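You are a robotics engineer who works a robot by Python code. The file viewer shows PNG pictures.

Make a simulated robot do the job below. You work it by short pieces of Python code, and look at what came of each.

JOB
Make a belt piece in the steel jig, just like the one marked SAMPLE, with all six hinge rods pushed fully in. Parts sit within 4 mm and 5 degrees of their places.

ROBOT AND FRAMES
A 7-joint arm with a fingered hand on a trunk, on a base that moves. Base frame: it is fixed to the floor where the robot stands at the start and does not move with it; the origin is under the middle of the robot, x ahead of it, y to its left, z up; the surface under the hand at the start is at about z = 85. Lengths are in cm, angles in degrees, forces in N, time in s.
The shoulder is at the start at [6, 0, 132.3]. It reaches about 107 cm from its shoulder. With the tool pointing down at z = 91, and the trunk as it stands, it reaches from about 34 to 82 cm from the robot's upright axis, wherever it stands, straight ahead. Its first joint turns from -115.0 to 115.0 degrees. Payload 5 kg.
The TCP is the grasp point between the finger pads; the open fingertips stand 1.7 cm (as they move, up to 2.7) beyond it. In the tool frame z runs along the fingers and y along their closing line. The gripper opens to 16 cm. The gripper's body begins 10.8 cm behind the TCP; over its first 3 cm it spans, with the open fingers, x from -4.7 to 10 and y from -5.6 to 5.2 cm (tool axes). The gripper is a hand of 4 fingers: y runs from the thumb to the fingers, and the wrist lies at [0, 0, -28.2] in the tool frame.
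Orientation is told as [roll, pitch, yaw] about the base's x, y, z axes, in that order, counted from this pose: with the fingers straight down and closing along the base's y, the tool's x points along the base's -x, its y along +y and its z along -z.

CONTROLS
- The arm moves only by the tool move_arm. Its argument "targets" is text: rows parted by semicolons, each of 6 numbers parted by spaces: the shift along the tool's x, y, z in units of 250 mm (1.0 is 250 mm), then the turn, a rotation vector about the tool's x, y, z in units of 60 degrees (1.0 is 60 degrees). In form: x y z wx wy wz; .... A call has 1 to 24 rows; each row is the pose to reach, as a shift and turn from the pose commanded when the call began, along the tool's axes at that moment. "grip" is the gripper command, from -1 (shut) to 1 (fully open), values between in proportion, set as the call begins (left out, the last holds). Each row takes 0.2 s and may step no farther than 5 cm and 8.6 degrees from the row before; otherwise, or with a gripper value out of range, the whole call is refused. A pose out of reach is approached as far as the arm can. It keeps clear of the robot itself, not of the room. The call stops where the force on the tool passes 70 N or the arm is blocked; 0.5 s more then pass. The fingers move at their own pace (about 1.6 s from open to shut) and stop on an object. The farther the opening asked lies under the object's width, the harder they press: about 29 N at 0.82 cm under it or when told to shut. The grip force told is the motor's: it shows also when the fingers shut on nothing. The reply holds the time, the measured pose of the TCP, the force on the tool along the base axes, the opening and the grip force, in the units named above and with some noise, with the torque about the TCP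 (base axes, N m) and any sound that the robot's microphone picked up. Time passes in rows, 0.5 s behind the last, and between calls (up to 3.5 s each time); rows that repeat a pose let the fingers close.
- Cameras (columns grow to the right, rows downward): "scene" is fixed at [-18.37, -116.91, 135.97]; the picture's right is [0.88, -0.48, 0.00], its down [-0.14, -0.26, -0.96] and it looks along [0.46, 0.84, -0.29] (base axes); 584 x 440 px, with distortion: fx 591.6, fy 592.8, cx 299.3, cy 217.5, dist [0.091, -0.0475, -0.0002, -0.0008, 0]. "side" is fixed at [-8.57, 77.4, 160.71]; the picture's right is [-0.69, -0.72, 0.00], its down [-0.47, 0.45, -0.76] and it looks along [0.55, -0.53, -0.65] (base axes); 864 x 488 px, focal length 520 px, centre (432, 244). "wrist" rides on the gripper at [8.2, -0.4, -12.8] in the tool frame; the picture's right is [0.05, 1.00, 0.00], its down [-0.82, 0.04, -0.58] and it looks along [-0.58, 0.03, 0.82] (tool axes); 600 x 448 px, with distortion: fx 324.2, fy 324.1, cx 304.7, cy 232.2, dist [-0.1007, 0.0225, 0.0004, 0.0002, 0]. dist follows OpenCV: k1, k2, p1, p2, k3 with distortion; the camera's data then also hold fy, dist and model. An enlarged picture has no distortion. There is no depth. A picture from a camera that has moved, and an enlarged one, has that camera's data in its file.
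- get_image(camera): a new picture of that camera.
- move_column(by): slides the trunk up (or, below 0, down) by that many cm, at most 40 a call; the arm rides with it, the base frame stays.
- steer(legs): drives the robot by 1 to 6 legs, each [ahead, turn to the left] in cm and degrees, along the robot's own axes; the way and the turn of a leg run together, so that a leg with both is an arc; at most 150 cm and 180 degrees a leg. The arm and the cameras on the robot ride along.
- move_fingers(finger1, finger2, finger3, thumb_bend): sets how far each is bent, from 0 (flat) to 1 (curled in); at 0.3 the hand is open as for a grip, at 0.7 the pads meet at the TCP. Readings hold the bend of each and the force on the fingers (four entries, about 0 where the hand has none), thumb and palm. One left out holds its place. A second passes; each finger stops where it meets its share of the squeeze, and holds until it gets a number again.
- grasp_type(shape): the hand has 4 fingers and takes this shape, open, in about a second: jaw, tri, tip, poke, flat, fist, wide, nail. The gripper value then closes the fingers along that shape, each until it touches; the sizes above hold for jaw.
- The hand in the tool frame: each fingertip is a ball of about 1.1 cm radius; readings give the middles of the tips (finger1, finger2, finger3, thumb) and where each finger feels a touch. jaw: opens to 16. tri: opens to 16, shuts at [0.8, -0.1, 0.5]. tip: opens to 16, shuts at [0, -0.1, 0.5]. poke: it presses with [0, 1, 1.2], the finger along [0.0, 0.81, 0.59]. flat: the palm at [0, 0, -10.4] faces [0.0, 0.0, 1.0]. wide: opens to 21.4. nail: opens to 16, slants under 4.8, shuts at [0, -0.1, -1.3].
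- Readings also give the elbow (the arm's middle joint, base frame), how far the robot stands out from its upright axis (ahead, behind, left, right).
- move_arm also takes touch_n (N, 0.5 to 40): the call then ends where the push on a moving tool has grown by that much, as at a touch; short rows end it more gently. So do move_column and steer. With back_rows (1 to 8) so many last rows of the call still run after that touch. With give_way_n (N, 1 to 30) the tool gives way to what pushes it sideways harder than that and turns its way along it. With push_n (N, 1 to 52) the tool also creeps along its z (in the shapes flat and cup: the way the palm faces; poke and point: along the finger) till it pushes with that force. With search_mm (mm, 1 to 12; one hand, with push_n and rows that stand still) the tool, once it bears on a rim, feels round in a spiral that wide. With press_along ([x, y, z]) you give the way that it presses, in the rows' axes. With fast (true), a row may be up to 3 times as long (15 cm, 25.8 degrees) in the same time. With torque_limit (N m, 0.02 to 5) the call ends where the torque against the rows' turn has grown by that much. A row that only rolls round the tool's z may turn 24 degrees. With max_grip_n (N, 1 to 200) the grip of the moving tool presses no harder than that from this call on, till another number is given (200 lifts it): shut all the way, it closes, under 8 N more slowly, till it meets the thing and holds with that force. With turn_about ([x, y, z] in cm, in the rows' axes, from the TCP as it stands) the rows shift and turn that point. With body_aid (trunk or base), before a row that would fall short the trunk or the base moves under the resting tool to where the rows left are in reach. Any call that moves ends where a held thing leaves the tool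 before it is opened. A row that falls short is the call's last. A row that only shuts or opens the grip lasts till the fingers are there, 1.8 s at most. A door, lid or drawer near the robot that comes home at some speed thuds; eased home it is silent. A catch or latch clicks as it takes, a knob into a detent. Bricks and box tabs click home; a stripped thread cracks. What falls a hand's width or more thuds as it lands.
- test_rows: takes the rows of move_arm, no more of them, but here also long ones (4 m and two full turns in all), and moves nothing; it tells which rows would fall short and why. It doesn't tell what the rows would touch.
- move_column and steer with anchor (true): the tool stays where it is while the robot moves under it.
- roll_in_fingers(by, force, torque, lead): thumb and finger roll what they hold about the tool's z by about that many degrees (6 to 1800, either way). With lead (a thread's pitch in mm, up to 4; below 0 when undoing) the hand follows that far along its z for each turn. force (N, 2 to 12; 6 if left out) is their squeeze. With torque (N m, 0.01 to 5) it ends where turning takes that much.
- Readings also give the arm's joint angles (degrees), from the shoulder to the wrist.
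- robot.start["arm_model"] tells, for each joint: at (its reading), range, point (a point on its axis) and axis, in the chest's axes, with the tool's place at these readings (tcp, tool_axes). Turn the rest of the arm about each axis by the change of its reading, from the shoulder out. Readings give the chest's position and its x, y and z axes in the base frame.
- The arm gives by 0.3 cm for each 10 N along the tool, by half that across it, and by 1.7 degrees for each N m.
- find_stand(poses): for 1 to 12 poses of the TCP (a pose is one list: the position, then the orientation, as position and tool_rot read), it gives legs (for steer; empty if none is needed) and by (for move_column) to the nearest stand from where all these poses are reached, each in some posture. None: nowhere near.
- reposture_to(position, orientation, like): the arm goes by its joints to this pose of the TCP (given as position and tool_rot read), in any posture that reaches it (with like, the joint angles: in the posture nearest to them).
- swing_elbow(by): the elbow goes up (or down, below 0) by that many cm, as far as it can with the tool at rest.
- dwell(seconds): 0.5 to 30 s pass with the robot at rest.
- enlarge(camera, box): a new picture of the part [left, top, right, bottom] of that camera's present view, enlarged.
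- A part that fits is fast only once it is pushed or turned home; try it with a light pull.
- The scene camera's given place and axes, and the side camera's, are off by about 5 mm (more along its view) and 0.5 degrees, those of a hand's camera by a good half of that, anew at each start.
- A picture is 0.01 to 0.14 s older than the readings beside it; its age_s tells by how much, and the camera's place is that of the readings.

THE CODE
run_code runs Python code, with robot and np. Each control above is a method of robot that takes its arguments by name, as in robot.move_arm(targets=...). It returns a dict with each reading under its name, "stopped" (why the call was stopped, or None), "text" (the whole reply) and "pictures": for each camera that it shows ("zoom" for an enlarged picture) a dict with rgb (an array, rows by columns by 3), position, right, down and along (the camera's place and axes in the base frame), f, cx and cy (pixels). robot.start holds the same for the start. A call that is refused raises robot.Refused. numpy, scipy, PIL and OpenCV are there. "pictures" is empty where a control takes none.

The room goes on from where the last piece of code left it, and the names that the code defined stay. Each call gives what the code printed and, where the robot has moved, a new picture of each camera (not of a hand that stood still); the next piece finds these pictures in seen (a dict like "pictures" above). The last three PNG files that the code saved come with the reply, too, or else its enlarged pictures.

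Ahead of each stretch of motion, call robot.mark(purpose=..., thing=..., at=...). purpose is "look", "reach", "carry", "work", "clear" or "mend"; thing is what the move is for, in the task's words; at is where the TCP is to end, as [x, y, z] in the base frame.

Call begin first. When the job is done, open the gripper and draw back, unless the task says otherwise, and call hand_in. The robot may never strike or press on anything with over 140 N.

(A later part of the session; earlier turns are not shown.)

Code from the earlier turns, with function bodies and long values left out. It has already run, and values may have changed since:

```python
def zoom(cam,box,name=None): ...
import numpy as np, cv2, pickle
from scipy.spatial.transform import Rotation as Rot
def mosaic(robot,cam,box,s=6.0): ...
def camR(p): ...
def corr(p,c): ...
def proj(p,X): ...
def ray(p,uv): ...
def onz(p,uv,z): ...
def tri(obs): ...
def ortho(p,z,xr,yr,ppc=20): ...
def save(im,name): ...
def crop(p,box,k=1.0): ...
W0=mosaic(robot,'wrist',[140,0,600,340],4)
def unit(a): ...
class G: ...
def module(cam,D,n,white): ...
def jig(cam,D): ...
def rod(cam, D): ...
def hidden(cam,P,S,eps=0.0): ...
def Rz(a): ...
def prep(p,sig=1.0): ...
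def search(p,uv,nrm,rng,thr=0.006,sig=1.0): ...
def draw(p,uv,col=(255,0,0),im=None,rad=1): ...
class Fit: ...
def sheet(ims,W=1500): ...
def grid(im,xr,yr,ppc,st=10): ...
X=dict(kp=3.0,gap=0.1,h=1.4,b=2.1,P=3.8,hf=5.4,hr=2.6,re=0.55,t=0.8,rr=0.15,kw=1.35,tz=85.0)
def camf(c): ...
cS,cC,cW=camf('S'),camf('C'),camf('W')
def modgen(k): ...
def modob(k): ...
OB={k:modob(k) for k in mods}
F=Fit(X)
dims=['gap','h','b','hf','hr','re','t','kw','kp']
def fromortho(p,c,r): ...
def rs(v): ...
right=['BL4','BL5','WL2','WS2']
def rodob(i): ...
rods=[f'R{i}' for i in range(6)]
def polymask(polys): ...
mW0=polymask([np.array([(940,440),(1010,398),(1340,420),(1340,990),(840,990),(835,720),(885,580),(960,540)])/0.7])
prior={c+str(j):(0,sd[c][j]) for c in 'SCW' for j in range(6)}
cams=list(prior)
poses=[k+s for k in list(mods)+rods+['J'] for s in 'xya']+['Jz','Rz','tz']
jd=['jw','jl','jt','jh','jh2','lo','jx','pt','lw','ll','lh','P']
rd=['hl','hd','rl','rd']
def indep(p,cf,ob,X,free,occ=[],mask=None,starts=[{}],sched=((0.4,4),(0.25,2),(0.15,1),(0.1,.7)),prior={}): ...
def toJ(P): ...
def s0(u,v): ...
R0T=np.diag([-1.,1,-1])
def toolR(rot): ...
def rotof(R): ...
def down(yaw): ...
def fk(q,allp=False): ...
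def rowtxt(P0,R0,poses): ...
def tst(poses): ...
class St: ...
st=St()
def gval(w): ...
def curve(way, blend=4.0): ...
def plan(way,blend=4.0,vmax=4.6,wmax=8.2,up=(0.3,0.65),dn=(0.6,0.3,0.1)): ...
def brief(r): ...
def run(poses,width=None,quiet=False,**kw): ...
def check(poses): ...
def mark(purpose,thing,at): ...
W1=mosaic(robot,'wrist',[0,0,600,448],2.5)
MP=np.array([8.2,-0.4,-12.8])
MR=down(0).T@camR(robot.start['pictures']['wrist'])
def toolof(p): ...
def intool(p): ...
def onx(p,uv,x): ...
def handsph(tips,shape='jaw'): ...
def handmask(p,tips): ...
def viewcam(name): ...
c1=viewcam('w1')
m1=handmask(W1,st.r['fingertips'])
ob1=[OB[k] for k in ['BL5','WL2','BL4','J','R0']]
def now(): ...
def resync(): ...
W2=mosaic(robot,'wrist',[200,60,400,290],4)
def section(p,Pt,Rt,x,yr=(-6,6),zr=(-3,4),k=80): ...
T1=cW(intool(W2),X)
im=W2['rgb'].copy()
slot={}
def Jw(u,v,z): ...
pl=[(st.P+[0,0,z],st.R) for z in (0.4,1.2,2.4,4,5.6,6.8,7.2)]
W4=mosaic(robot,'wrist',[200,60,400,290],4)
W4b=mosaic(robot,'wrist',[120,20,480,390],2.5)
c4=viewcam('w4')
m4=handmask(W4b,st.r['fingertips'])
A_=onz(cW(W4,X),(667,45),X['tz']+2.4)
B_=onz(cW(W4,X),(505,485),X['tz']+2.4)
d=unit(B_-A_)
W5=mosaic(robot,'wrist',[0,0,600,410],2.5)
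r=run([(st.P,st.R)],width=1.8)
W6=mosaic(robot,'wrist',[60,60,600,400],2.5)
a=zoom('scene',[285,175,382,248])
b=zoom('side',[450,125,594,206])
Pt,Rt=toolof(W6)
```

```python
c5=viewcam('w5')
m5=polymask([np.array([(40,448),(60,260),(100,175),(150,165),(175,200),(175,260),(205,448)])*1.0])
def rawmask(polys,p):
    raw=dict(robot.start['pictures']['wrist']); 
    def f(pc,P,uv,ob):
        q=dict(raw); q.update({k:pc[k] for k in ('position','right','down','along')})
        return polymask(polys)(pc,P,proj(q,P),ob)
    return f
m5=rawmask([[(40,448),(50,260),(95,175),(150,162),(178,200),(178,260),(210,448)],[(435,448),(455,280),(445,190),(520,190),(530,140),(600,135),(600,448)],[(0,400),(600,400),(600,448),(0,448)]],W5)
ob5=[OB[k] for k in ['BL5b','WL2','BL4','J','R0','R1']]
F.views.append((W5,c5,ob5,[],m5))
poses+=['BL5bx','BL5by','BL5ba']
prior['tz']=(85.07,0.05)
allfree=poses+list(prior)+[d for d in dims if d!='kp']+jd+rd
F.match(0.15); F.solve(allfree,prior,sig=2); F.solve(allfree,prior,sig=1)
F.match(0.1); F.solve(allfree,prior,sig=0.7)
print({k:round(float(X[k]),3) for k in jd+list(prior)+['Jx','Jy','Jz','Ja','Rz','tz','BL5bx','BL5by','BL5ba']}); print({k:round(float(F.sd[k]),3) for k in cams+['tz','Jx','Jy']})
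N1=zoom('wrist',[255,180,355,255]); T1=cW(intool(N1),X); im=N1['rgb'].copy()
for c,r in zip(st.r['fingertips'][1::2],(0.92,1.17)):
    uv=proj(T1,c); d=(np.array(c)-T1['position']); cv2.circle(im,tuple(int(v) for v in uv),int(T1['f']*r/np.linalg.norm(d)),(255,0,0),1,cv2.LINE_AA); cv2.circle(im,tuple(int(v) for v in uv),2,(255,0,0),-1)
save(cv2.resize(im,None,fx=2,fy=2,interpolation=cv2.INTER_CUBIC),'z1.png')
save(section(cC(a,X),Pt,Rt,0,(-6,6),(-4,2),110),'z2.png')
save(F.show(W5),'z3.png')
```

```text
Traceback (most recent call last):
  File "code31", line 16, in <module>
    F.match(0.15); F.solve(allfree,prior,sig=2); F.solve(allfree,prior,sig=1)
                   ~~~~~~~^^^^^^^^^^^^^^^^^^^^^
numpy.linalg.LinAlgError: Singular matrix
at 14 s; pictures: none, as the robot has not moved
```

```python
allfree=list(dict.fromkeys(poses+list(prior)+[d for d in dims if d!='kp']+jd+rd))
F.solve(allfree,prior,sig=2); F.solve(allfree,prior,sig=1)
F.match(0.1); F.solve(allfree,prior,sig=0.7)
print({k:round(float(X[k]),3) for k in jd+list(prior)+['Jx','Jy','Jz','Ja','Rz','tz','BL5bx','BL5by','BL5ba']}); print({k:round(float(F.sd[k]),3) for k in cams+['tz','Jx','Jy']})
N1=zoom('wrist',[255,180,355,255]); T1=cW(intool(N1),X); im=N1['rgb'].copy()
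for c,r in zip(st.r['fingertips'][1::2],(0.92,1.17)):
    uv=proj(T1,c); d=(np.array(c)-T1['position']); cv2.circle(im,tuple(int(v) for v in uv),int(T1['f']*r/np.linalg.norm(d)),(255,0,0),1,cv2.LINE_AA); cv2.circle(im,tuple(int(v) for v in uv),2,(255,0,0),-1)
save(cv2.resize(im,None,fx=2,fy=2,interpolation=cv2.INTER_CUBIC),'z1.png')
save(section(cC(a,X),Pt,Rt,0,(-6,6),(-4,2),110),'z2.png')
save(F.show(W5),'z3.png')
```

```text
{'jw': 18.198, 'jl': 28.257, 'jt': 0.889, 'jh': 0.807, 'jh2': 0.834, 'lo': -0.008, 'jx': 0.743, 'pt': 0.758, 'lw': 0.738, 'll': 1.183, 'lh': 0.786, 'P': 3.805, 'S0': 0.384, 'S1': 0.096, 'S2': -0.606, 'S3': -0.195, 'S4': 0.171, 'S5': 0.171, 'C0': -0.387, 'C1': -0.231, 'C2': 0.773, 'C3': -0.518, 'C4': -0.046, 'C5': 0.186, 'W0': -0.068, 'W1': 0.173, 'W2': -0.252, 'W3': 0.235, 'W4': 0.123, 'W5': -0.076, 'w0_0': 0.002, 'w0_1': 0.001, 'w0_2': 0.0, 'w0_3': -0.006, 'w0_4': 0.015, 'w0_5': -0.01, 'w1_0': -0.009, 'w1_1': 0.008, 'w1_2': -0.011, 'w1_3': -0.002, 'w1_4': -0.015, 'w1_5': 0.006, 'w4_0': 0.0, 'w4_1': 0.0, 'w4_2': 0.0, 'w4_3': 0.0, 'w4_4': 0.0, 'w4_5': 0.0, 'w5_0': 0.006, 'w5_1': -0.007, 'w5_2': 0.009, 'w5_3': 0.012, 'w5_4': 0.002, 'w5_5': 0.003, 'tz': 85.055, 'Jx': 38.279, 'Jy': 3.586, 'Jz': 89.991, 'Ja': -77.282, 'Rz': 87.271, 'BL5bx': 49.968, 'BL5by': -8.931, 'BL5ba': 0.689}
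{'S0': 0.172, 'S1': 0.125, 'S2': 0.135, 'S3': 0.034, 'S4': 0.085, 'S5': 0.069, 'C0': 0.222, 'C1': 0.074, 'C2': 0.177, 'C3': 0.015, 'C4': 0.098, 'C5': 0.035, 'W0': 0.14, 'W1': 0.118, 'W2': 0.088, 'W3': 0.047, 'W4': 0.073, 'W5': 0.092, 'tz': 0.049, 'Jx': 0.12, 'Jy': 0.146}
at 14 s; pictures: z1.png, z2.png, z3.png
```

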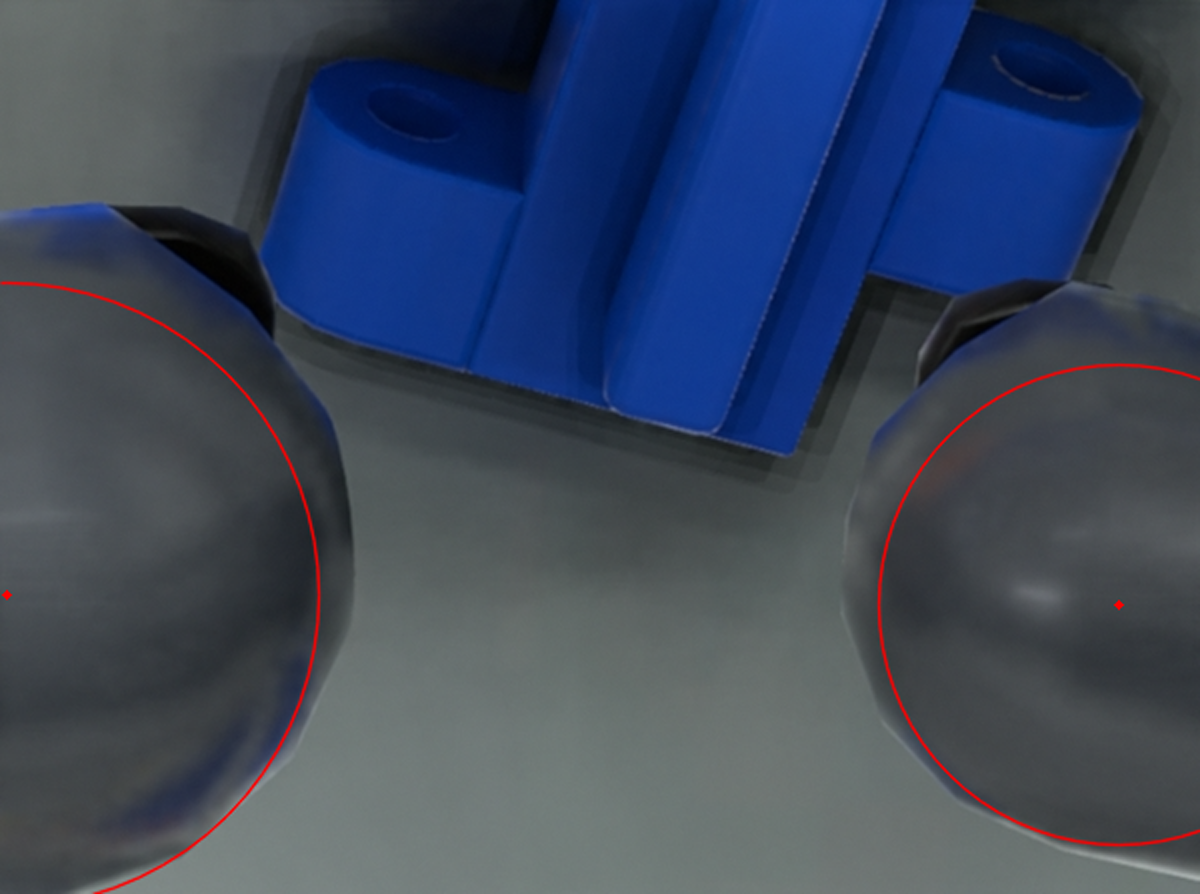

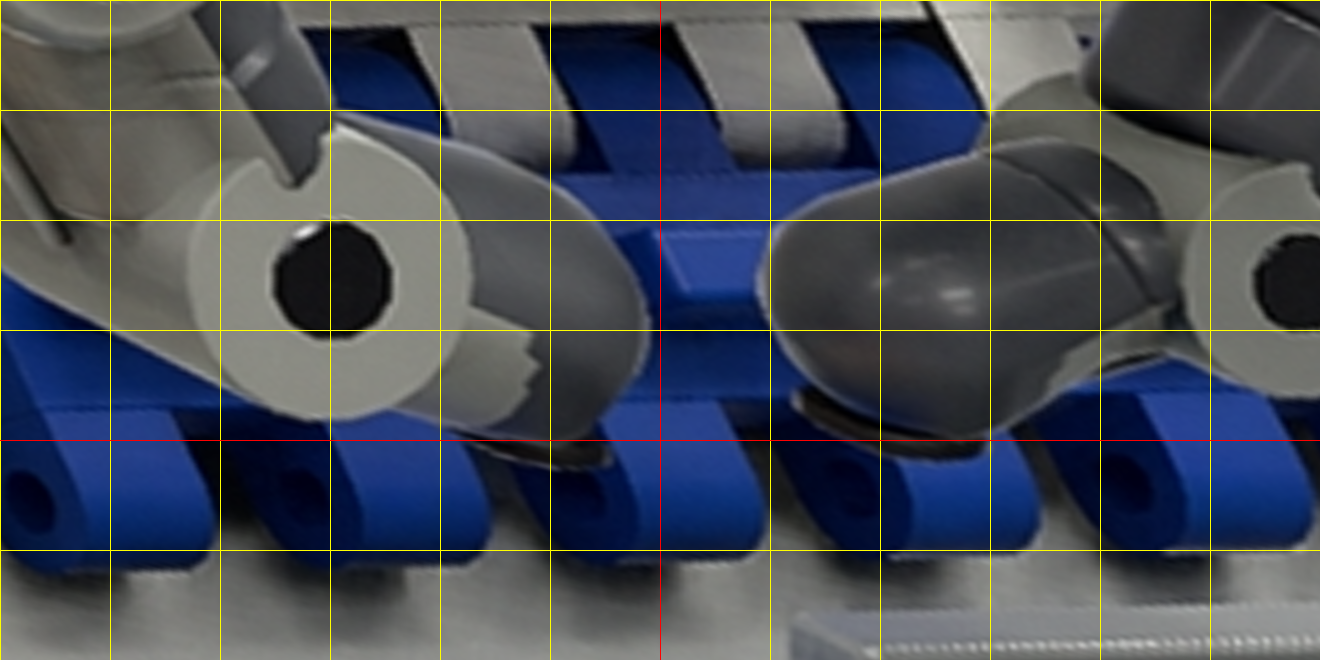

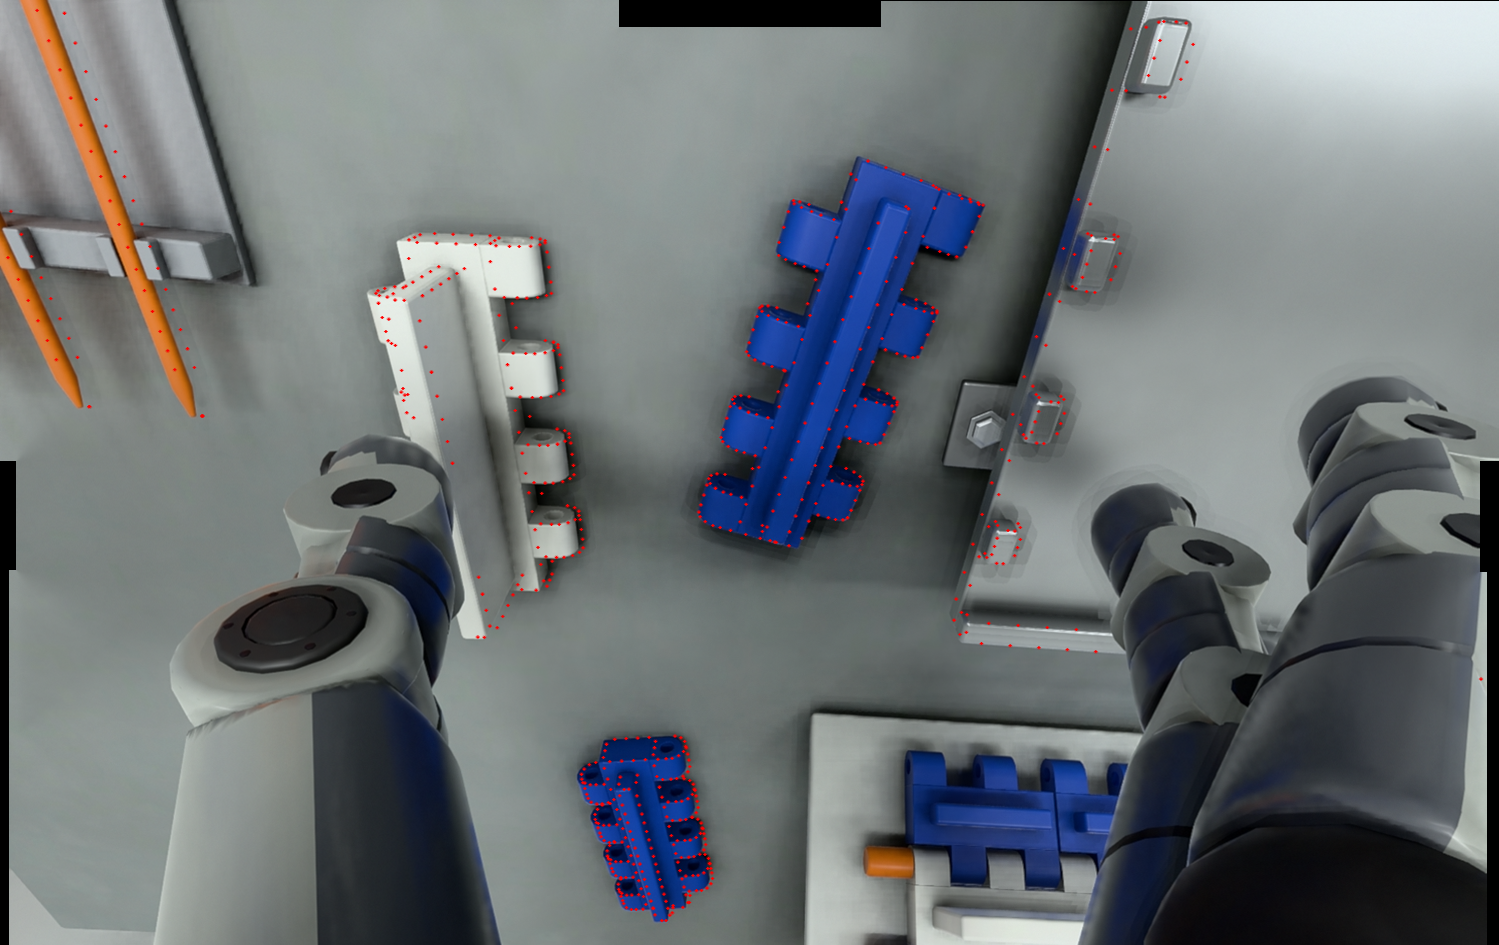

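```python
rd_={'w0':([40.65,-32.06,112.97],[0.1,0,0]),'w1':([50.91,-10.64,92.28],[-0.1,0,14.8]),'w2':([50.97,-10.61,88.16],[-0.1,0,14.8]),'w3':([50.74,-10.62,88.19],[-0.1,0,14.8]),'w4':([50.8,-10.69,95.01],[-0.1,0,14.8]),'w5':([50.79,-10.69,95.03],[-0.1,0,14.8]),'w6':([50.79,-10.69,95.02],[-0.1,0,14.8])}
np.set_printoptions(precision=3)
c6=viewcam('w6'); c2=viewcam('w2'); c3=viewcam('w3')
m6=rawmask([[(40,448),(40,230),(160,185),(285,190),(290,260),(200,300),(210,448)],[(435,448),(440,300),(320,255),(320,195),(520,190),(540,150),(600,135),(600,448)],[(0,400),(600,400),(600,448),(0,448)]],W6)
VW={'w0':(W0,None,[OB[k] for k in right+['J']+rods],mW0),'w1':(W1,c1,ob1,m1),'w2':(W2,c2,[OB['BL5']],handmask(W2,[[3.0,2.1,0.59],[-0.03,2.15,0.65],[-3.01,2.11,0.61],[-0.07,-2.28,0.4]])),'w4':(W4b,c4,ob5,m4),'w5':(W5,c5,ob5,m5),'w6':(W6,c6,ob5,m6)}
for nm,(p,cf,obs,mk) in VW.items():
    cf=viewcam(nm); X2=dict(X); f=Fit(X2); f.views=[(p,cf,[o for o in obs if o[2]!='BL5b'],[],mk)]
    fr=[f'{nm}_{i}' for i in range(6)]; pr={k:(0,0.15) for k in fr}
    for rng,sg in ((0.35,5),(0.25,3),(0.15,1.5),(0.1,.7)): f.match(rng); f.solve(fr,pr,sig=sg)
    pc=cf(p,X2)
    # undo the mount correction
    Rm=Rot.from_rotvec(np.radians([X['W3'],X['W4'],X['W5']])).as_matrix(); Rb=camR(pc)@Rm.T; pb=pc['position']-Rb@[X['W0'],X['W1'],X['W2']]
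    Rt_=Rb@MR.T; Pt_=pb-Rt_@MP
    print(nm,'solved',Pt_,rotof(Rt_),'| cam data',toolof(p)[0],rotof(toolof(p)[1]),'| reading',*rd_[nm])
```

```text
w0 solved [ 40.473 -32.029 112.84 ] [ 0.016 -0.007  0.022] | cam data [ 40.47 -32.03 112.84] [0. 0. 0.] | reading [40.65, -32.06, 112.97] [0.1, 0, 0]
w1 solved [ 50.943 -10.57   92.25 ] [ 0.127  0.093 14.851] | cam data [ 50.937 -10.557  92.229] [ 0.122  0.084 14.877] | reading [50.91, -10.64, 92.28] [-0.1, 0, 14.8]
w2 solved [ 50.818 -10.517  88.186] [ 0.148  0.064 14.849] | cam data [ 50.762 -10.608  88.253] [ 0.162  0.056 14.862] | reading [50.97, -10.61, 88.16] [-0.1, 0, 14.8]
w4 solved [ 50.817 -10.543  95.007] [ 0.115  0.093 14.902] | cam data [ 50.858 -10.706  95.099] [ 0.027  0.146 14.91 ] | reading [50.8, -10.69, 95.01] [-0.1, 0, 14.8]
w5 solved [ 50.834 -10.535  95.01 ] [ 0.132  0.062 14.875] | cam data [ 50.852 -10.703  95.122] [ 0.038  0.124 14.906] | reading [50.79, -10.69, 95.03] [-0.1, 0, 14.8]
w6 solved [ 50.834 -10.548  95.011] [ 0.097  0.066 14.894] | cam data [ 50.852 -10.699  95.111] [ 0.014  0.131 14.904] | reading [50.79, -10.69, 95.02] [-0.1, 0, 14.8]
at 14 s; pictures: none, as the robot has not moved
```

```python
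for nm in ['w0','w1','w2','w3','w4','w5','w6']:
    for i in range(6): prior[f'{nm}_{i}']=(0,0.1)
X['w5_0']=-0.16; X['w5_2']=0.06
allfree=list(dict.fromkeys(poses+list(prior)+[d for d in dims if d!='kp']+jd+rd))
for rng,sg in ((0.25,2),(0.15,1),(0.1,.7)): F.match(rng); F.solve(allfree,prior,sig=sg)
print({k:round(float(X[k]),3) for k in dims+jd+list(prior)+['Jx','Jy','Jz','Ja','Rz','tz','BL5bx','BL5by','BL5ba']})
pickle.dump(X,open('X1.pk','wb'))
mark('reach','short blue module',[X['BS5x'],X['BS5y'],87.0])
r=robot.steer(legs=[[-10,0]]); st.r=r; print(r['text'])
```

```text
{'gap': 0.097, 'h': 1.34, 'b': 2.295, 'hf': 4.957, 'hr': 2.449, 're': 0.605, 't': 0.833, 'kw': 1.385, 'kp': 3.003, 'jw': 18.199, 'jl': 28.25, 'jt': 0.887, 'jh': 0.795, 'jh2': 0.824, 'lo': -0.013, 'jx': 0.735, 'pt': 0.77, 'lw': 0.736, 'll': 1.187, 'lh': 0.778, 'P': 3.805, 'S0': 0.353, 'S1': 0.094, 'S2': -0.568, 'S3': -0.188, 'S4': 0.179, 'S5': 0.171, 'C0': -0.35, 'C1': -0.236, 'C2': 0.778, 'C3': -0.52, 'C4': -0.048, 'C5': 0.193, 'W0': -0.091, 'W1': 0.192, 'W2': -0.211, 'W3': 0.254, 'W4': 0.076, 'W5': -0.082, 'w0_0': 0.01, 'w0_1': 0.026, 'w0_2': -0.021, 'w0_3': 0.002, 'w0_4': 0.062, 'w0_5': 0.004, 'w1_0': 0.009, 'w1_1': 0.025, 'w1_2': -0.038, 'w1_3': 0.01, 'w1_4': -0.01, 'w1_5': 0.037, 'w4_0': 0.0, 'w4_1': 0.0, 'w4_2': 0.0, 'w4_3': 0.0, 'w4_4': 0.0, 'w4_5': 0.0, 'w5_0': -0.042, 'w5_1': -0.003, 'w5_2': 0.035, 'w5_3': 0.028, 'w5_4': -0.04, 'w5_5': -0.053, 'tz': 85.055, 'w6_0': 0.0, 'w6_1': 0.0, 'w6_2': 0.0, 'w6_3': 0.0, 'w6_4': 0.0, 'w6_5': 0.0, 'w2_0': 0.0, 'w2_1': 0.0, 'w2_2': 0.0, 'w2_3': 0.0, 'w2_4': 0.0, 'w2_5': 0.0, 'w3_0': 0.0, 'w3_1': 0.0, 'w3_2': 0.0, 'w3_3': 0.0, 'w3_4': 0.0, 'w3_5': 0.0, 'Jx': 38.312, 'Jy': 3.582, 'Jz': 89.997, 'Ja': -77.254, 'Rz': 87.269, 'BL5bx': 50.032, 'BL5by': -9.033, 'BL5ba':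 0.674}
time_s: 15.3
position: [40.67, -10.73, 95.13]
tool_rot: [-0.1, 0.0, 14.6]
contact_force: [-0.2, 0.2, 0.0]
torque: [-0.03, 0.07, -0.02]
gripper_width: 1.81
grip_force: 0.0
shape: nail
bend: [0.03, 0.71, 0.02, 0.56]
finger forces: [0.1, 0.0, 0.0, 0.1, 0.0, 0.0]
fingertips: [[3.01, 12.23, -1.28], [0.02, 1.94, -1.21], [-2.97, 12.31, -1.37], [0.02, -2.21, -1.46]]
joint angles: [14.7, 41.4, 1.5, 118.0, -8.9, 23.9, -121.7]
elbow: [23.08, -7.3, 158.52]
trunk travel left (down, up): [-93.2, 5.8]
robot x, y, heading: [-10.12, -0.07, -0.0]
stands out: [56.6, 30.2, 34.5, 34.5]
chest position: [-10.25, -0.11, 132.27]
chest axes: [[1.0, -0.003, -0.0006], [0.003, 1.0, 0.0], [0.0006, 0.0, 1.0]]
at 15 s; pictures: scene, wrist, side
```

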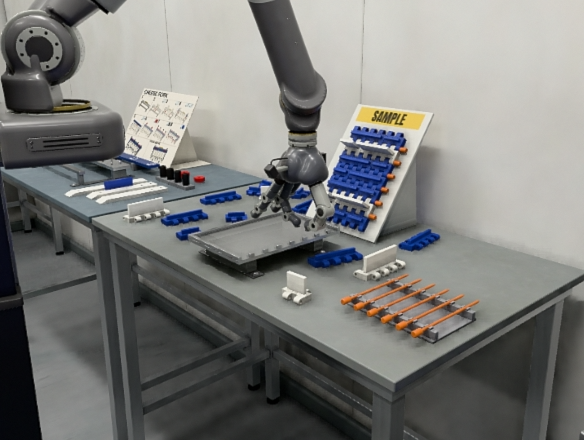

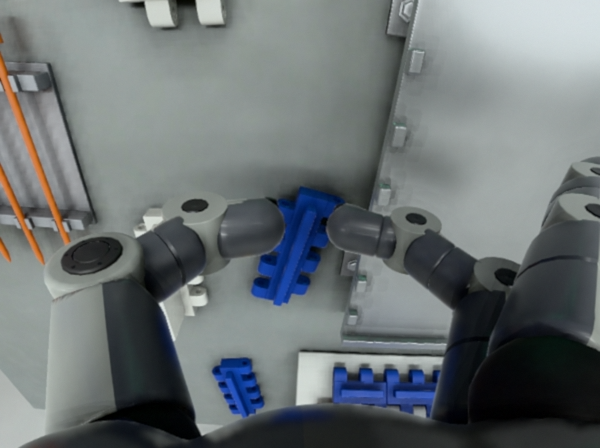

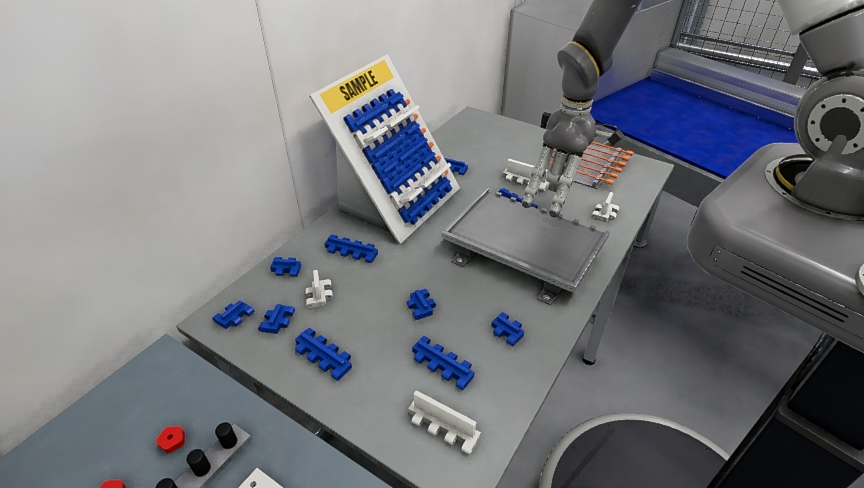

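```python
lib6=r'''
def handsph(tips,shape=None):
    shape=shape or st.r['shape']; S=[]
    for i,t in enumerate(tips):
        t=np.array(t,float)
        if i<3:
            x=(3,0,-3)[i]
            if t[1]>8: ch=[(t,1.3),([x,t[1]-1.9,t[2]-1.8],1.65),([x,7.8,-6.2],1.8),([x,4,-10.5],1.7)]
            elif shape=='nail': ch=[([x,t[1]+0.1,t[2]+0.1],1.35),([x,t[1]+2.65,-1.95],1.7),([x,6.2+0.4*t[1],-5.4],1.8),([x,4,-10.5],1.7)]
            else: ch=[([x,t[1]+0.15,t[2]+0.2],1.3),([x,t[1]+2.1,-1.2],1.65),([x,4.8+0.4*t[1],-4.9],1.8),([x,4,-10.5],1.7)]
        elif shape=='nail': ch=[([0,t[1]-0.1,t[2]+0.1],1.55),([0,t[1]-2.55,-2.15],1.95),([0,-6.3+0.4*t[1],-5.5],2.25),([0,-3.6,-10.5],2.0)]
        else: ch=[([0,t[1]-0.1,t[2]+0.3],1.45),([0,t[1]-1.45,-1.7],1.9),([0,-5.0+0.45*t[1],-5],2.2),([0,-3.6,-10.5],2.0)]
        for (a,ra),(b,rb) in zip(ch[:-1],ch[1:]):
            for s in np.linspace(0,1,5): S.append(np.r_[np.array(a)*(1-s)+np.array(b)*s,ra*(1-s)+rb*s])
    return np.array(S)
def truetool(pc):
    Rm=Rot.from_rotvec(np.radians([X['W3'],X['W4'],X['W5']])).as_matrix(); Rb=camR(pc)@Rm.T; pb=pc['position']-Rb@[X['W0'],X['W1'],X['W2']]
    R=Rb@MR.T; return pb-R@MP,R
def handmask2(tips,shape,tool=None):
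    S=handsph(tips,shape); r=S[:,3]
    def f(pc,P,uv,ob):
        Pt,Rt=tool or truetool(pc); C=S[:,:3]@Rt.T+Pt
        o=pc['position']; d=P-o; L=np.linalg.norm(d,axis=1); d=d/L[:,None]
        s=np.clip((C-o)@d.T,0,L[None,:]); dist=np.linalg.norm((C-o)[:,None,:]-s[...,None]*d[None],axis=-1)
        ok=(dist>r[:,None]).all(0)
        if tool is None: ok&=(d@pc['down'])/(d@pc['along'])<0.52
        return ok
    return f
st.n=getattr(st,'n',10); st.views=getattr(st,'views',{})
def shot(box=(60,0,560,400),s=2.5):
    p=mosaic(robot,'wrist',box,s); st.n+=1; p['name']='w%d'%st.n; p['tips']=st.r['fingertips']; p['shape']=st.r['shape']; p['read']=(st.r['position'],st.r['tool_rot']); p['cmd']=(st.P.copy(),st.R.copy())
    p['cf']=viewcam(p['name']); p['mask']=handmask2(p['tips'],p['shape'])
    for i in range(6): prior[p['name']+'_%d'%i]=(0,0.15 if i<3 else 0.12)
    st.views[p['name']]=p; return p
SCH=((0.4,6),(0.25,3),(0.15,1.5),(0.08,.8))
def score(f): return sum((m['w']/(1+(f.res1(m,f.X)/0.9)**2)).sum() for m in f.m if len(m['idx']))
def locate(p,obs,occ=[],free=[],pr={},starts=({},),sched=SCH,say=True):
    fr=[p['name']+'_%d'%i for i in range(6)]+list(free); best=None
    for s0 in starts:
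        X2=dict(X)
        for k,d in s0.items(): X2[p['name']+k if k[0]=='_' else k]+=d
        f=Fit(X2); f.views=[(p,p['cf'],obs,occ,p['mask'])]
        for rng,sg in sched: f.match(rng); f.solve(fr,{**prior,**pr},sig=sg)
        sc=score(f)
        if best is None or sc>best[0]: best=(sc,f)
    f=best[1]
    for k in fr: X[k]=f.X[k]
    p['obs']=obs; p['occ']=occ; p['fit']=f; P,R=truetool(p['cf'](p,X)); p['tool']=(P,R)
    if say:
        print(p['name'],'tool',P,rotof(R),'| minus cmd',P-p['cmd'][0],rotof(R)-rotof(p['cmd'][1]),'| minus reading',P-p['read'][0])
        print('   '+'; '.join('%s %d/%d %.2f'%(m['ob'][2],len(m['idx']),len(m['all']),np.median(np.abs(f.res1(m,f.X)))) for m in f.m if len(m['idx'])))
    return P,R
'''
open('lib6.py','w').write(lib6); exec(lib6)
st.P=np.array([40.7,-10.65,95.08]); st.R=down(14.65)
k='BS5'; Rg=down(X[k+'a']); tg=np.array([X[k+'x'],X[k+'y'],90.5])
pl=plan([(np.r_[tg[:2],96.5],Rg),(tg,Rg)],blend=4)
if check(pl):
    run(pl); p=shot(); locate(p,[OB['BS5'],OB['BS4'],OB['J']]); save(p['fit'].show(p),'z1.png')
```

```text
13 rows: every row is in reach
t 18.2 stop None | pos [26.03, 23.22, 90.65] [0.0, 0.0, 2.8] | cmd [26.35 23.35 90.5 ] [0.   0.   2.82] 
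   F [0.2, 0.2, 0.4] T [0.01, 0.01, 0.03] w 1.81 gf 0.1 ff [0.0, 0.1, 0.1, 0.0, 0.1, 0.0] 
   tips [[3.01, 12.23, -1.28], [0.02, 1.94, -1.21], [-2.97, 12.31, -1.37], [0.02, -2.21, -1.46]] q [-39.8, 43.9, -2.3, 129.5, 12.1, 7.8, -70.7]
    joints allow a turn about the tool's z of : [310.0, -170.0]
w11 tool [25.985 23.314 90.509] [0.095 0.044 2.851] | minus cmd [-0.361 -0.032  0.009] [0.095 0.044 0.028] | minus reading [-0.045  0.094 -0.141]
   BS5 98/98 0.39; BS4 111/120 0.38; J 8/8 0.32
at 18 s; pictures: scene, wrist, side, z1.png
```

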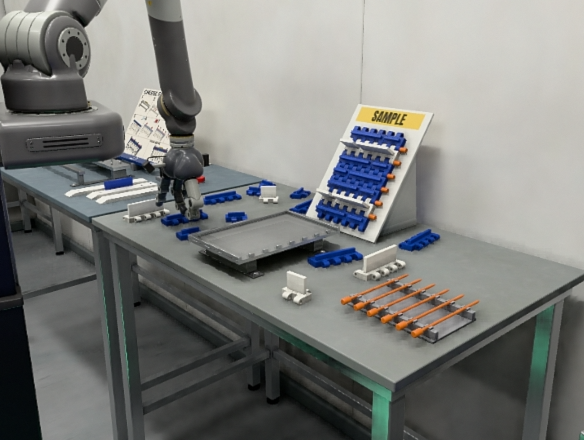

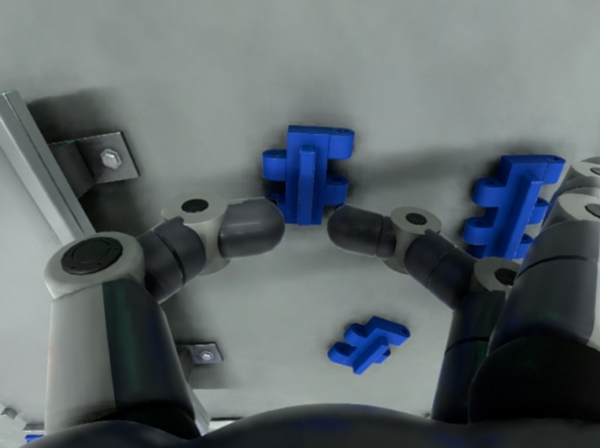

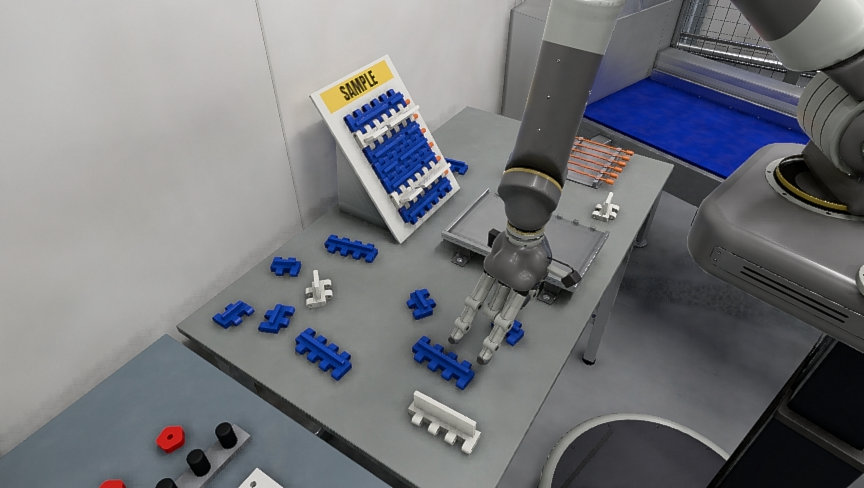

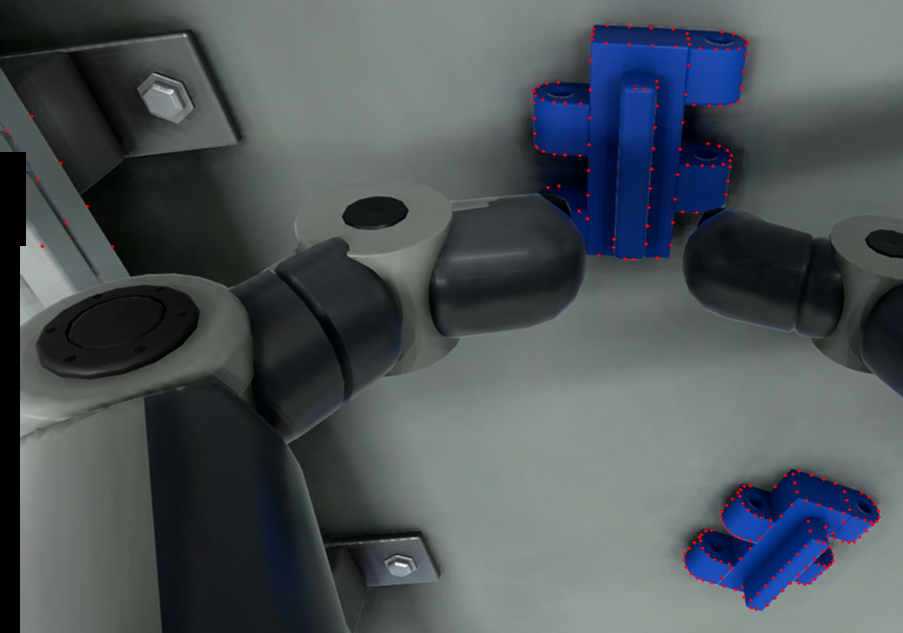

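```python
st.P,st.R=p['tool']
tg=np.array([X[k+'x'],X[k+'y'],87.0])
pl=[(np.r_[tg[:2],z],Rg) for z in (89.6,88.4,87.6,87.15,87.0)]
run(pl)
r=run([(st.P,st.R)],width=0,max_grip_n=7); print(r['text'])
p=shot((220,110,400,280),4); p['mask']=handmask2(p['tips'],'nail'); locate(p,[OB['BS5']]); save(p['fit'].show(p,pad=150),'z1.png')
b=zoom('side',[440,285,584,366]); save(b['rgb'],'z2.png')
a=zoom('scene',[140,180,237,253]); save(cv2.resize(a['rgb'],None,fx=2,fy=2,interpolation=cv2.INTER_CUBIC),'z3.png')
```

```text
t 19.4 stop None | pos [26.62, 23.32, 87.0] [0.0, -0.1, 2.8] | cmd [26.35 23.35 87.  ] [0.   0.   2.82] 
   F [-0.1, 0.4, -0.2] T [0.02, 0.0, -0.02] w 1.81 gf 0.1 ff [0.0, 0.1, 0.0, 0.0, 0.1, 0.0] 
   tips [[3.01, 12.23, -1.28], [0.02, 1.94, -1.21], [-2.97, 12.31, -1.37], [0.02, -2.21, -1.46]] q [-38.2, 49.8, -1.1, 126.4, 12.4, 4.3, -70.0]
    joints allow a turn about the tool's z of : [310.0, -180.0]
t 20.7 stop None | pos [26.58, 23.32, 87.01] [0.0, -0.1, 2.8] | cmd [26.35 23.35 87.  ] [0.   0.   2.82] 
   F [-0.7, 0.3, 0.4] T [-0.03, 0.02, -0.02] w 0.02 gf 6.6 ff [0.0, 4.5, 0.0, 0.0, 4.5, 0.1] 
   tips [[3.04, 11.92, -0.97], [-0.02, 0.93, -1.18], [-3.02, 11.75, -0.87], [0.06, -1.5, -1.46]] q [-38.2, 49.8, -1.1, 126.5, 12.4, 4.3, -70.0]
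    mean force : [-0.36, -0.1, 0.28]
    touch : [None, [-0.06, 0.15, -0.24], None, [-0.01, -0.61, -0.23]]
    joints allow a turn about the tool's z of : [310.0, -180.0]
time_s: 20.7
position: [26.58, 23.32, 87.01]
tool_rot: [0.0, -0.1, 2.8]
contact_force: [-0.7, 0.3, 0.4]
mean force: [-0.36, -0.1, 0.28]
torque: [-0.03, 0.02, -0.02]
gripper_width: 0.02
grip_force: 6.6
shape: nail
bend: [0.05, 0.75, 0.06, 0.85]
finger forces: [0.0, 4.5, 0.0, 0.0, 4.5, 0.1]
fingertips: [[3.04, 11.92, -0.97], [-0.02, 0.93, -1.18], [-3.02, 11.75, -0.87], [0.06, -1.5, -1.46]]
touch: [-, [-0.06, 0.15, -0.24], -, [-0.01, -0.61, -0.23]]
joint angles: [-38.2, 49.8, -1.1, 126.5, 12.4, 4.3, -70.0]
elbow: [21.02, 19.89, 154.08]
joints allow a turn about the tool's z of: [310.0, -180.0]
trunk travel left (down, up): [-93.2, 5.8]
robot x, y, heading: [-10.12, -0.07, -0.0]
stands out: [42.8, 30.2, 36.9, 34.5]
chest position: [-10.3, -0.07, 132.23]
chest axes: [[1.0, -0.003, -0.0001], [0.003, 1.0, -0.0003], [0.0001, 0.0003, 1.0]]
w12 tool [26.548 23.54  86.996] [ 0.156 -0.024  2.923] | minus cmd [ 0.202  0.194 -0.004] [ 0.156 -0.024  0.1  ] | minus reading [-0.032  0.22  -0.014]
   BS5 61/61 0.96
at 21 s; pictures: scene, wrist, side, z1.png, z2.png, z3.png
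```

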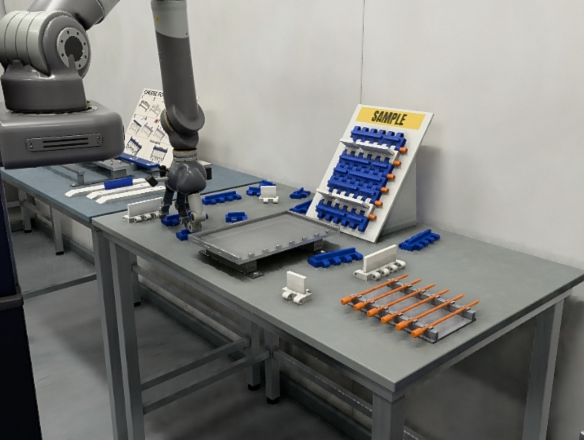

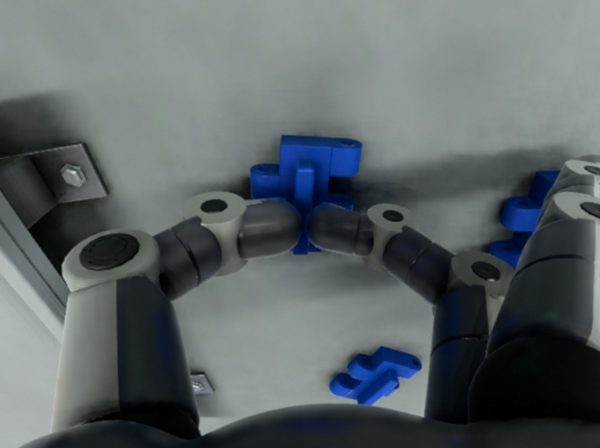

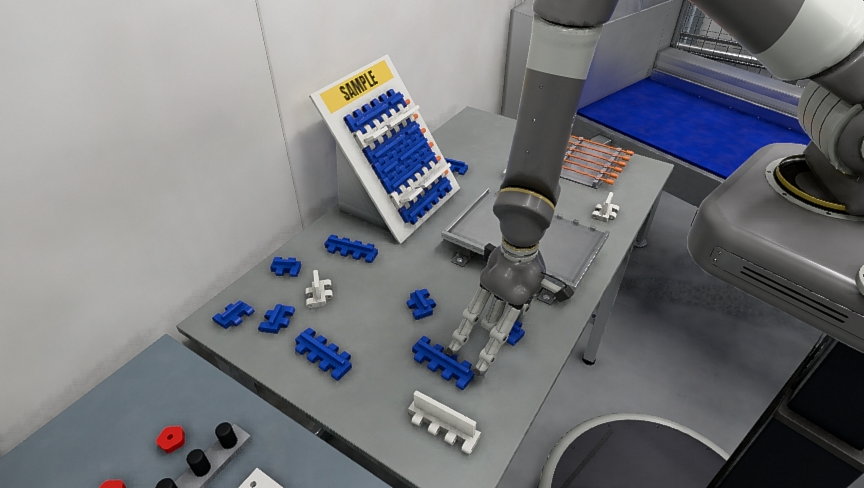

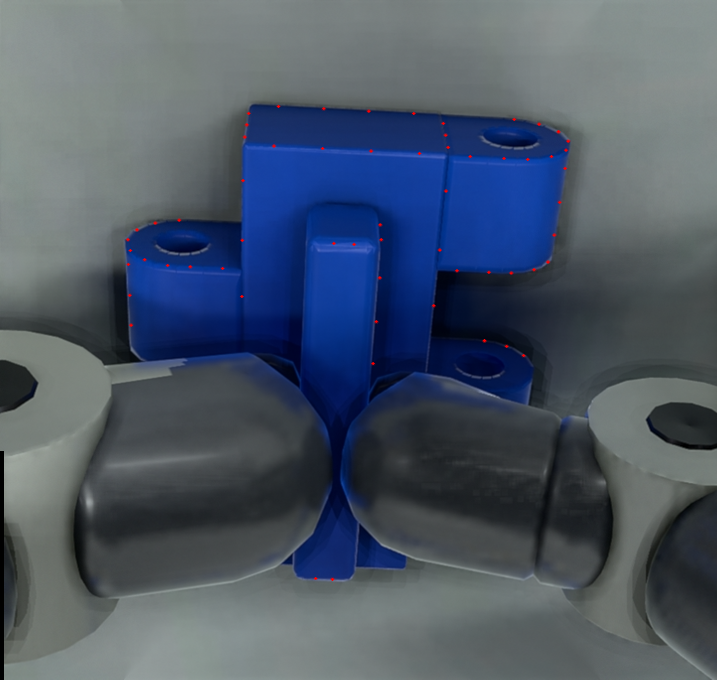

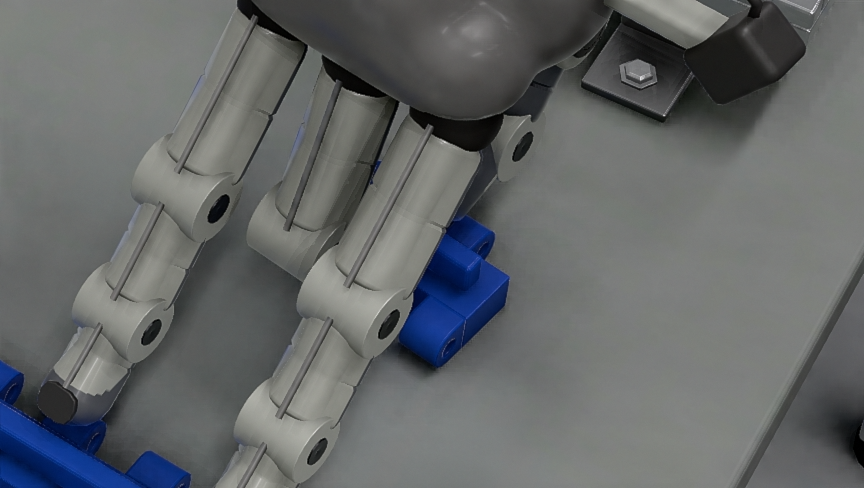

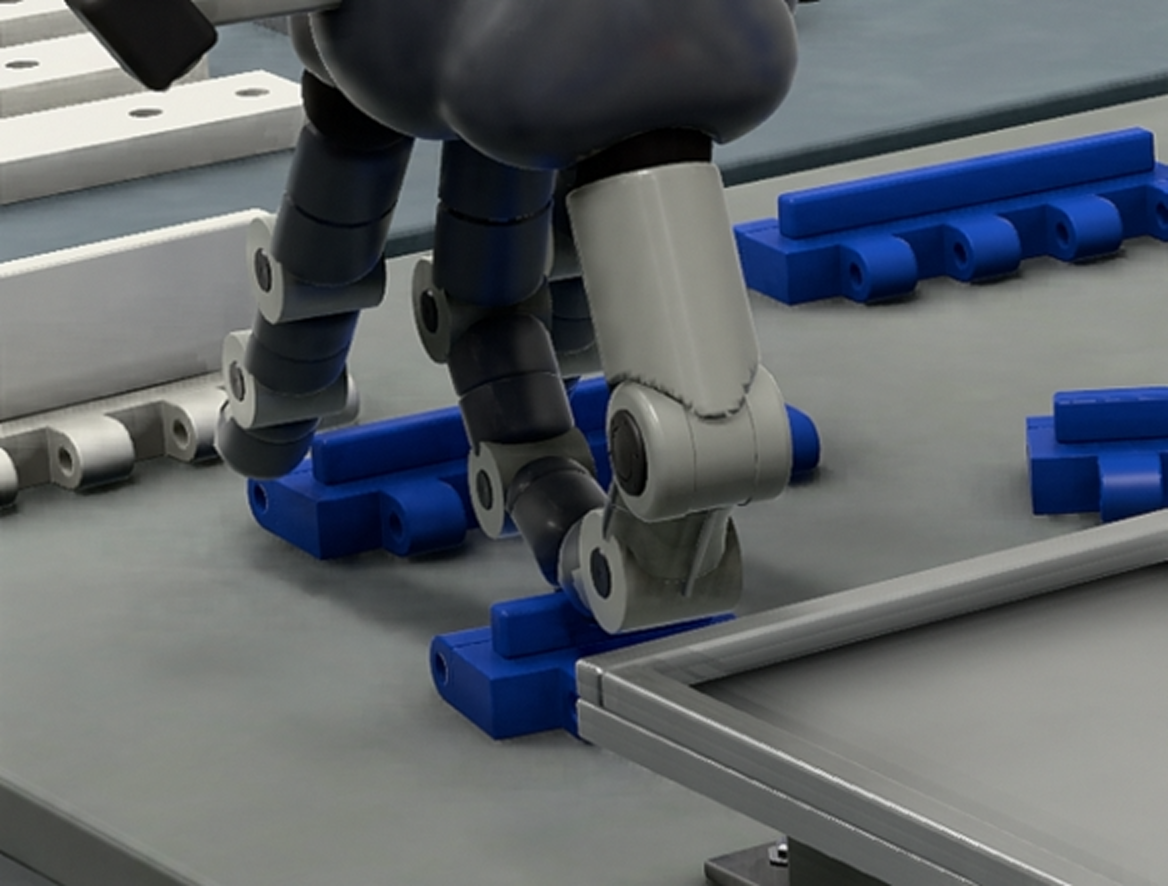

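```python
lib7=r'''
def heldob(k,p):
    # a module or rod posed in the tool frame; parameters <view>h0..h5
    nm=p['name']
    def pose(X):
        Pt,Rt=truetool(p['cf'](p,X))
        R=Rot.from_euler('xyz',[X[nm+'h3'],X[nm+'h4'],X[nm+'h5']],degrees=True).as_matrix()
        return Rt@R0T@R, Pt+Rt@R0T@np.array([X[nm+'h0'],X[nm+'h1'],X[nm+'h2']])
    return (OB[k][0],pose,'held')
def inhand(p,k,h0,sd=(0.3,0.3,0.3,5,5,5),starts=({},),sched=SCH,say=True):
    # h is in the "level" tool frame (the tool's frame turned half round y, so that z is up)
    nm=p['name']; fr=[nm+'h%d'%i for i in range(6)]; best=None
    for s0 in starts:
        X2=dict(X)
        for i in range(6): X2[fr[i]]=h0[i]+s0.get(i,0)
        f=Fit(X2); f.views=[(p,p['cf'],[heldob(k,p)],[],p['mask'])]; pr={fr[i]:(h0[i],sd[i]) for i in range(6)}
        for rng,sg in sched: f.match(rng); f.solve(fr,pr,sig=sg)
        sc=score(f)
        if best is None or sc>best[0]: best=(sc,f)
    f=best[1]; h=np.array([f.X[q] for q in fr])
    for q in fr: X[q]=f.X[q]
    p['hfit']=f; m=f.m[0]
    if say: print(nm,'in hand',h,'sd',np.array([f.sd[q] for q in fr]),len(m['idx']),'/',len(m['all']),'%.2f px'%np.median(np.abs(f.res1(m,f.X))))
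    return h
'''
open('lib7.py','w').write(lib7); exec(lib7)
h=inhand(p,'BS5',[-0.2,-0.2,-1.95,0,0,0])
mark('carry','short blue module',Jw(*slot['0R'],2.0))
r=run([(st.P+[0,0,z],st.R) for z in (0.3,0.8,1.3,1.5,1.5,1.5)])
p=shot((220,110,400,280),4); h=inhand(p,'BS5',h); save(p['hfit'].show(p,pad=150),'z1.png')
```

```text
w12 in hand [-0.22  -0.182 -1.937  0.109  0.229  0.069] sd [0.031 0.024 0.052 0.605 0.628 0.419] 61 / 61 0.77 px
t 22.4 stop None | pos [26.56, 23.33, 88.47] [0.0, -0.1, 2.8] | cmd [26.35 23.35 88.5 ] [0.   0.   2.82] 
   F [0.3, -0.3, 0.8] T [-0.01, 0.02, 0.02] w 0.02 gf 6.9 ff [0.1, 5.7, 0.0, 0.0, 5.9, 0.1] 
   tips [[2.97, 10.02, 0.18], [-0.02, 0.93, -1.18], [-2.99, 10.74, -0.07], [0.06, -1.5, -1.46]] q [-38.7, 47.4, -1.6, 127.4, 11.8, 5.9, -70.0]
    mean force : [0.34, -0.01, -0.51]
    touch : [None, [0.0, 0.14, -0.34], None, [0.11, -0.59, -0.24]]
    joints allow a turn about the tool's z of : [310.0, -180.0]
w13 in hand [-0.21  -0.213 -1.919 -0.178 -0.053 -0.043] sd [0.033 0.026 0.054 0.627 0.662 0.438] 61 / 61 1.02 px
at 22 s; pictures: scene, wrist, side, z1.png
```

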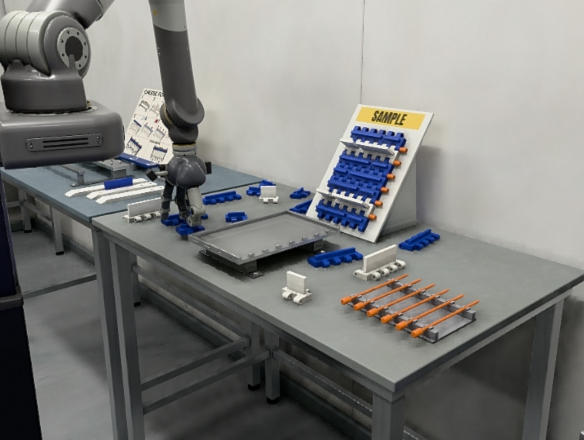

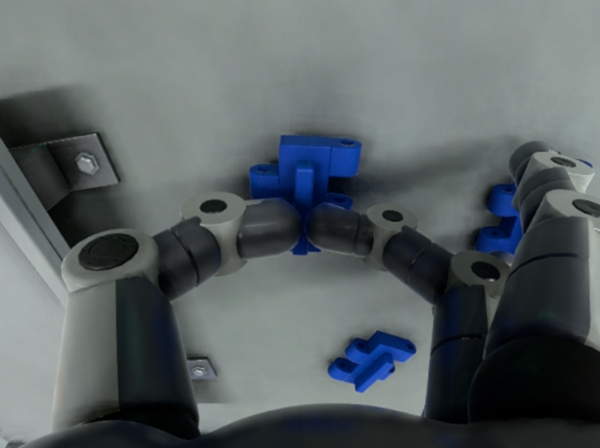

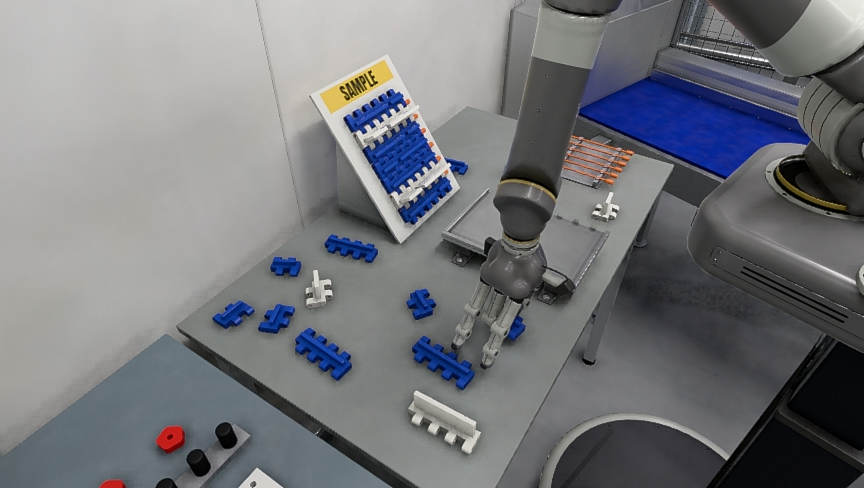

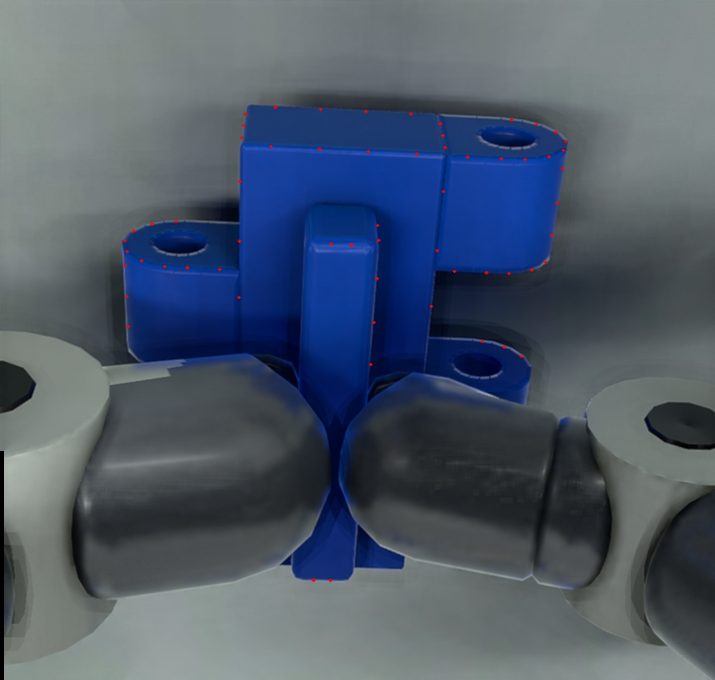

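```python
print(st.r['bend'])
r=run([(st.P+[0,0,z],st.R) for z in (1,3,5.5,7,7.5)]); print(r['bend'])
```

```text
[0.23, 0.75, 0.15, 0.86]
t 23.9 stop None | pos [26.63, 23.05, 95.89] [0.0, -0.1, 2.8] | cmd [26.35 23.35 96.  ] [0.   0.   2.82] 
   F [0.1, -0.3, 0.4] T [-0.05, 0.02, -0.04] w 0.02 gf 6.9 ff [0.0, 5.9, 0.0, 0.1, 5.8, 0.0] 
   tips [[3.03, 9.51, 0.41], [-0.02, 0.93, -1.18], [-2.99, 10.74, -0.07], [0.06, -1.5, -1.46]] q [-42.8, 35.8, -6.2, 131.2, 12.1, 15.6, -74.7]
    touch : [None, [0.06, 0.21, -0.31], None, [0.02, -0.54, -0.2]]
    joints allow a turn about the tool's z of : [320.0, -160.0]
[0.27, 0.75, 0.15, 0.86]
at 24 s; pictures: scene, wrist, side
```

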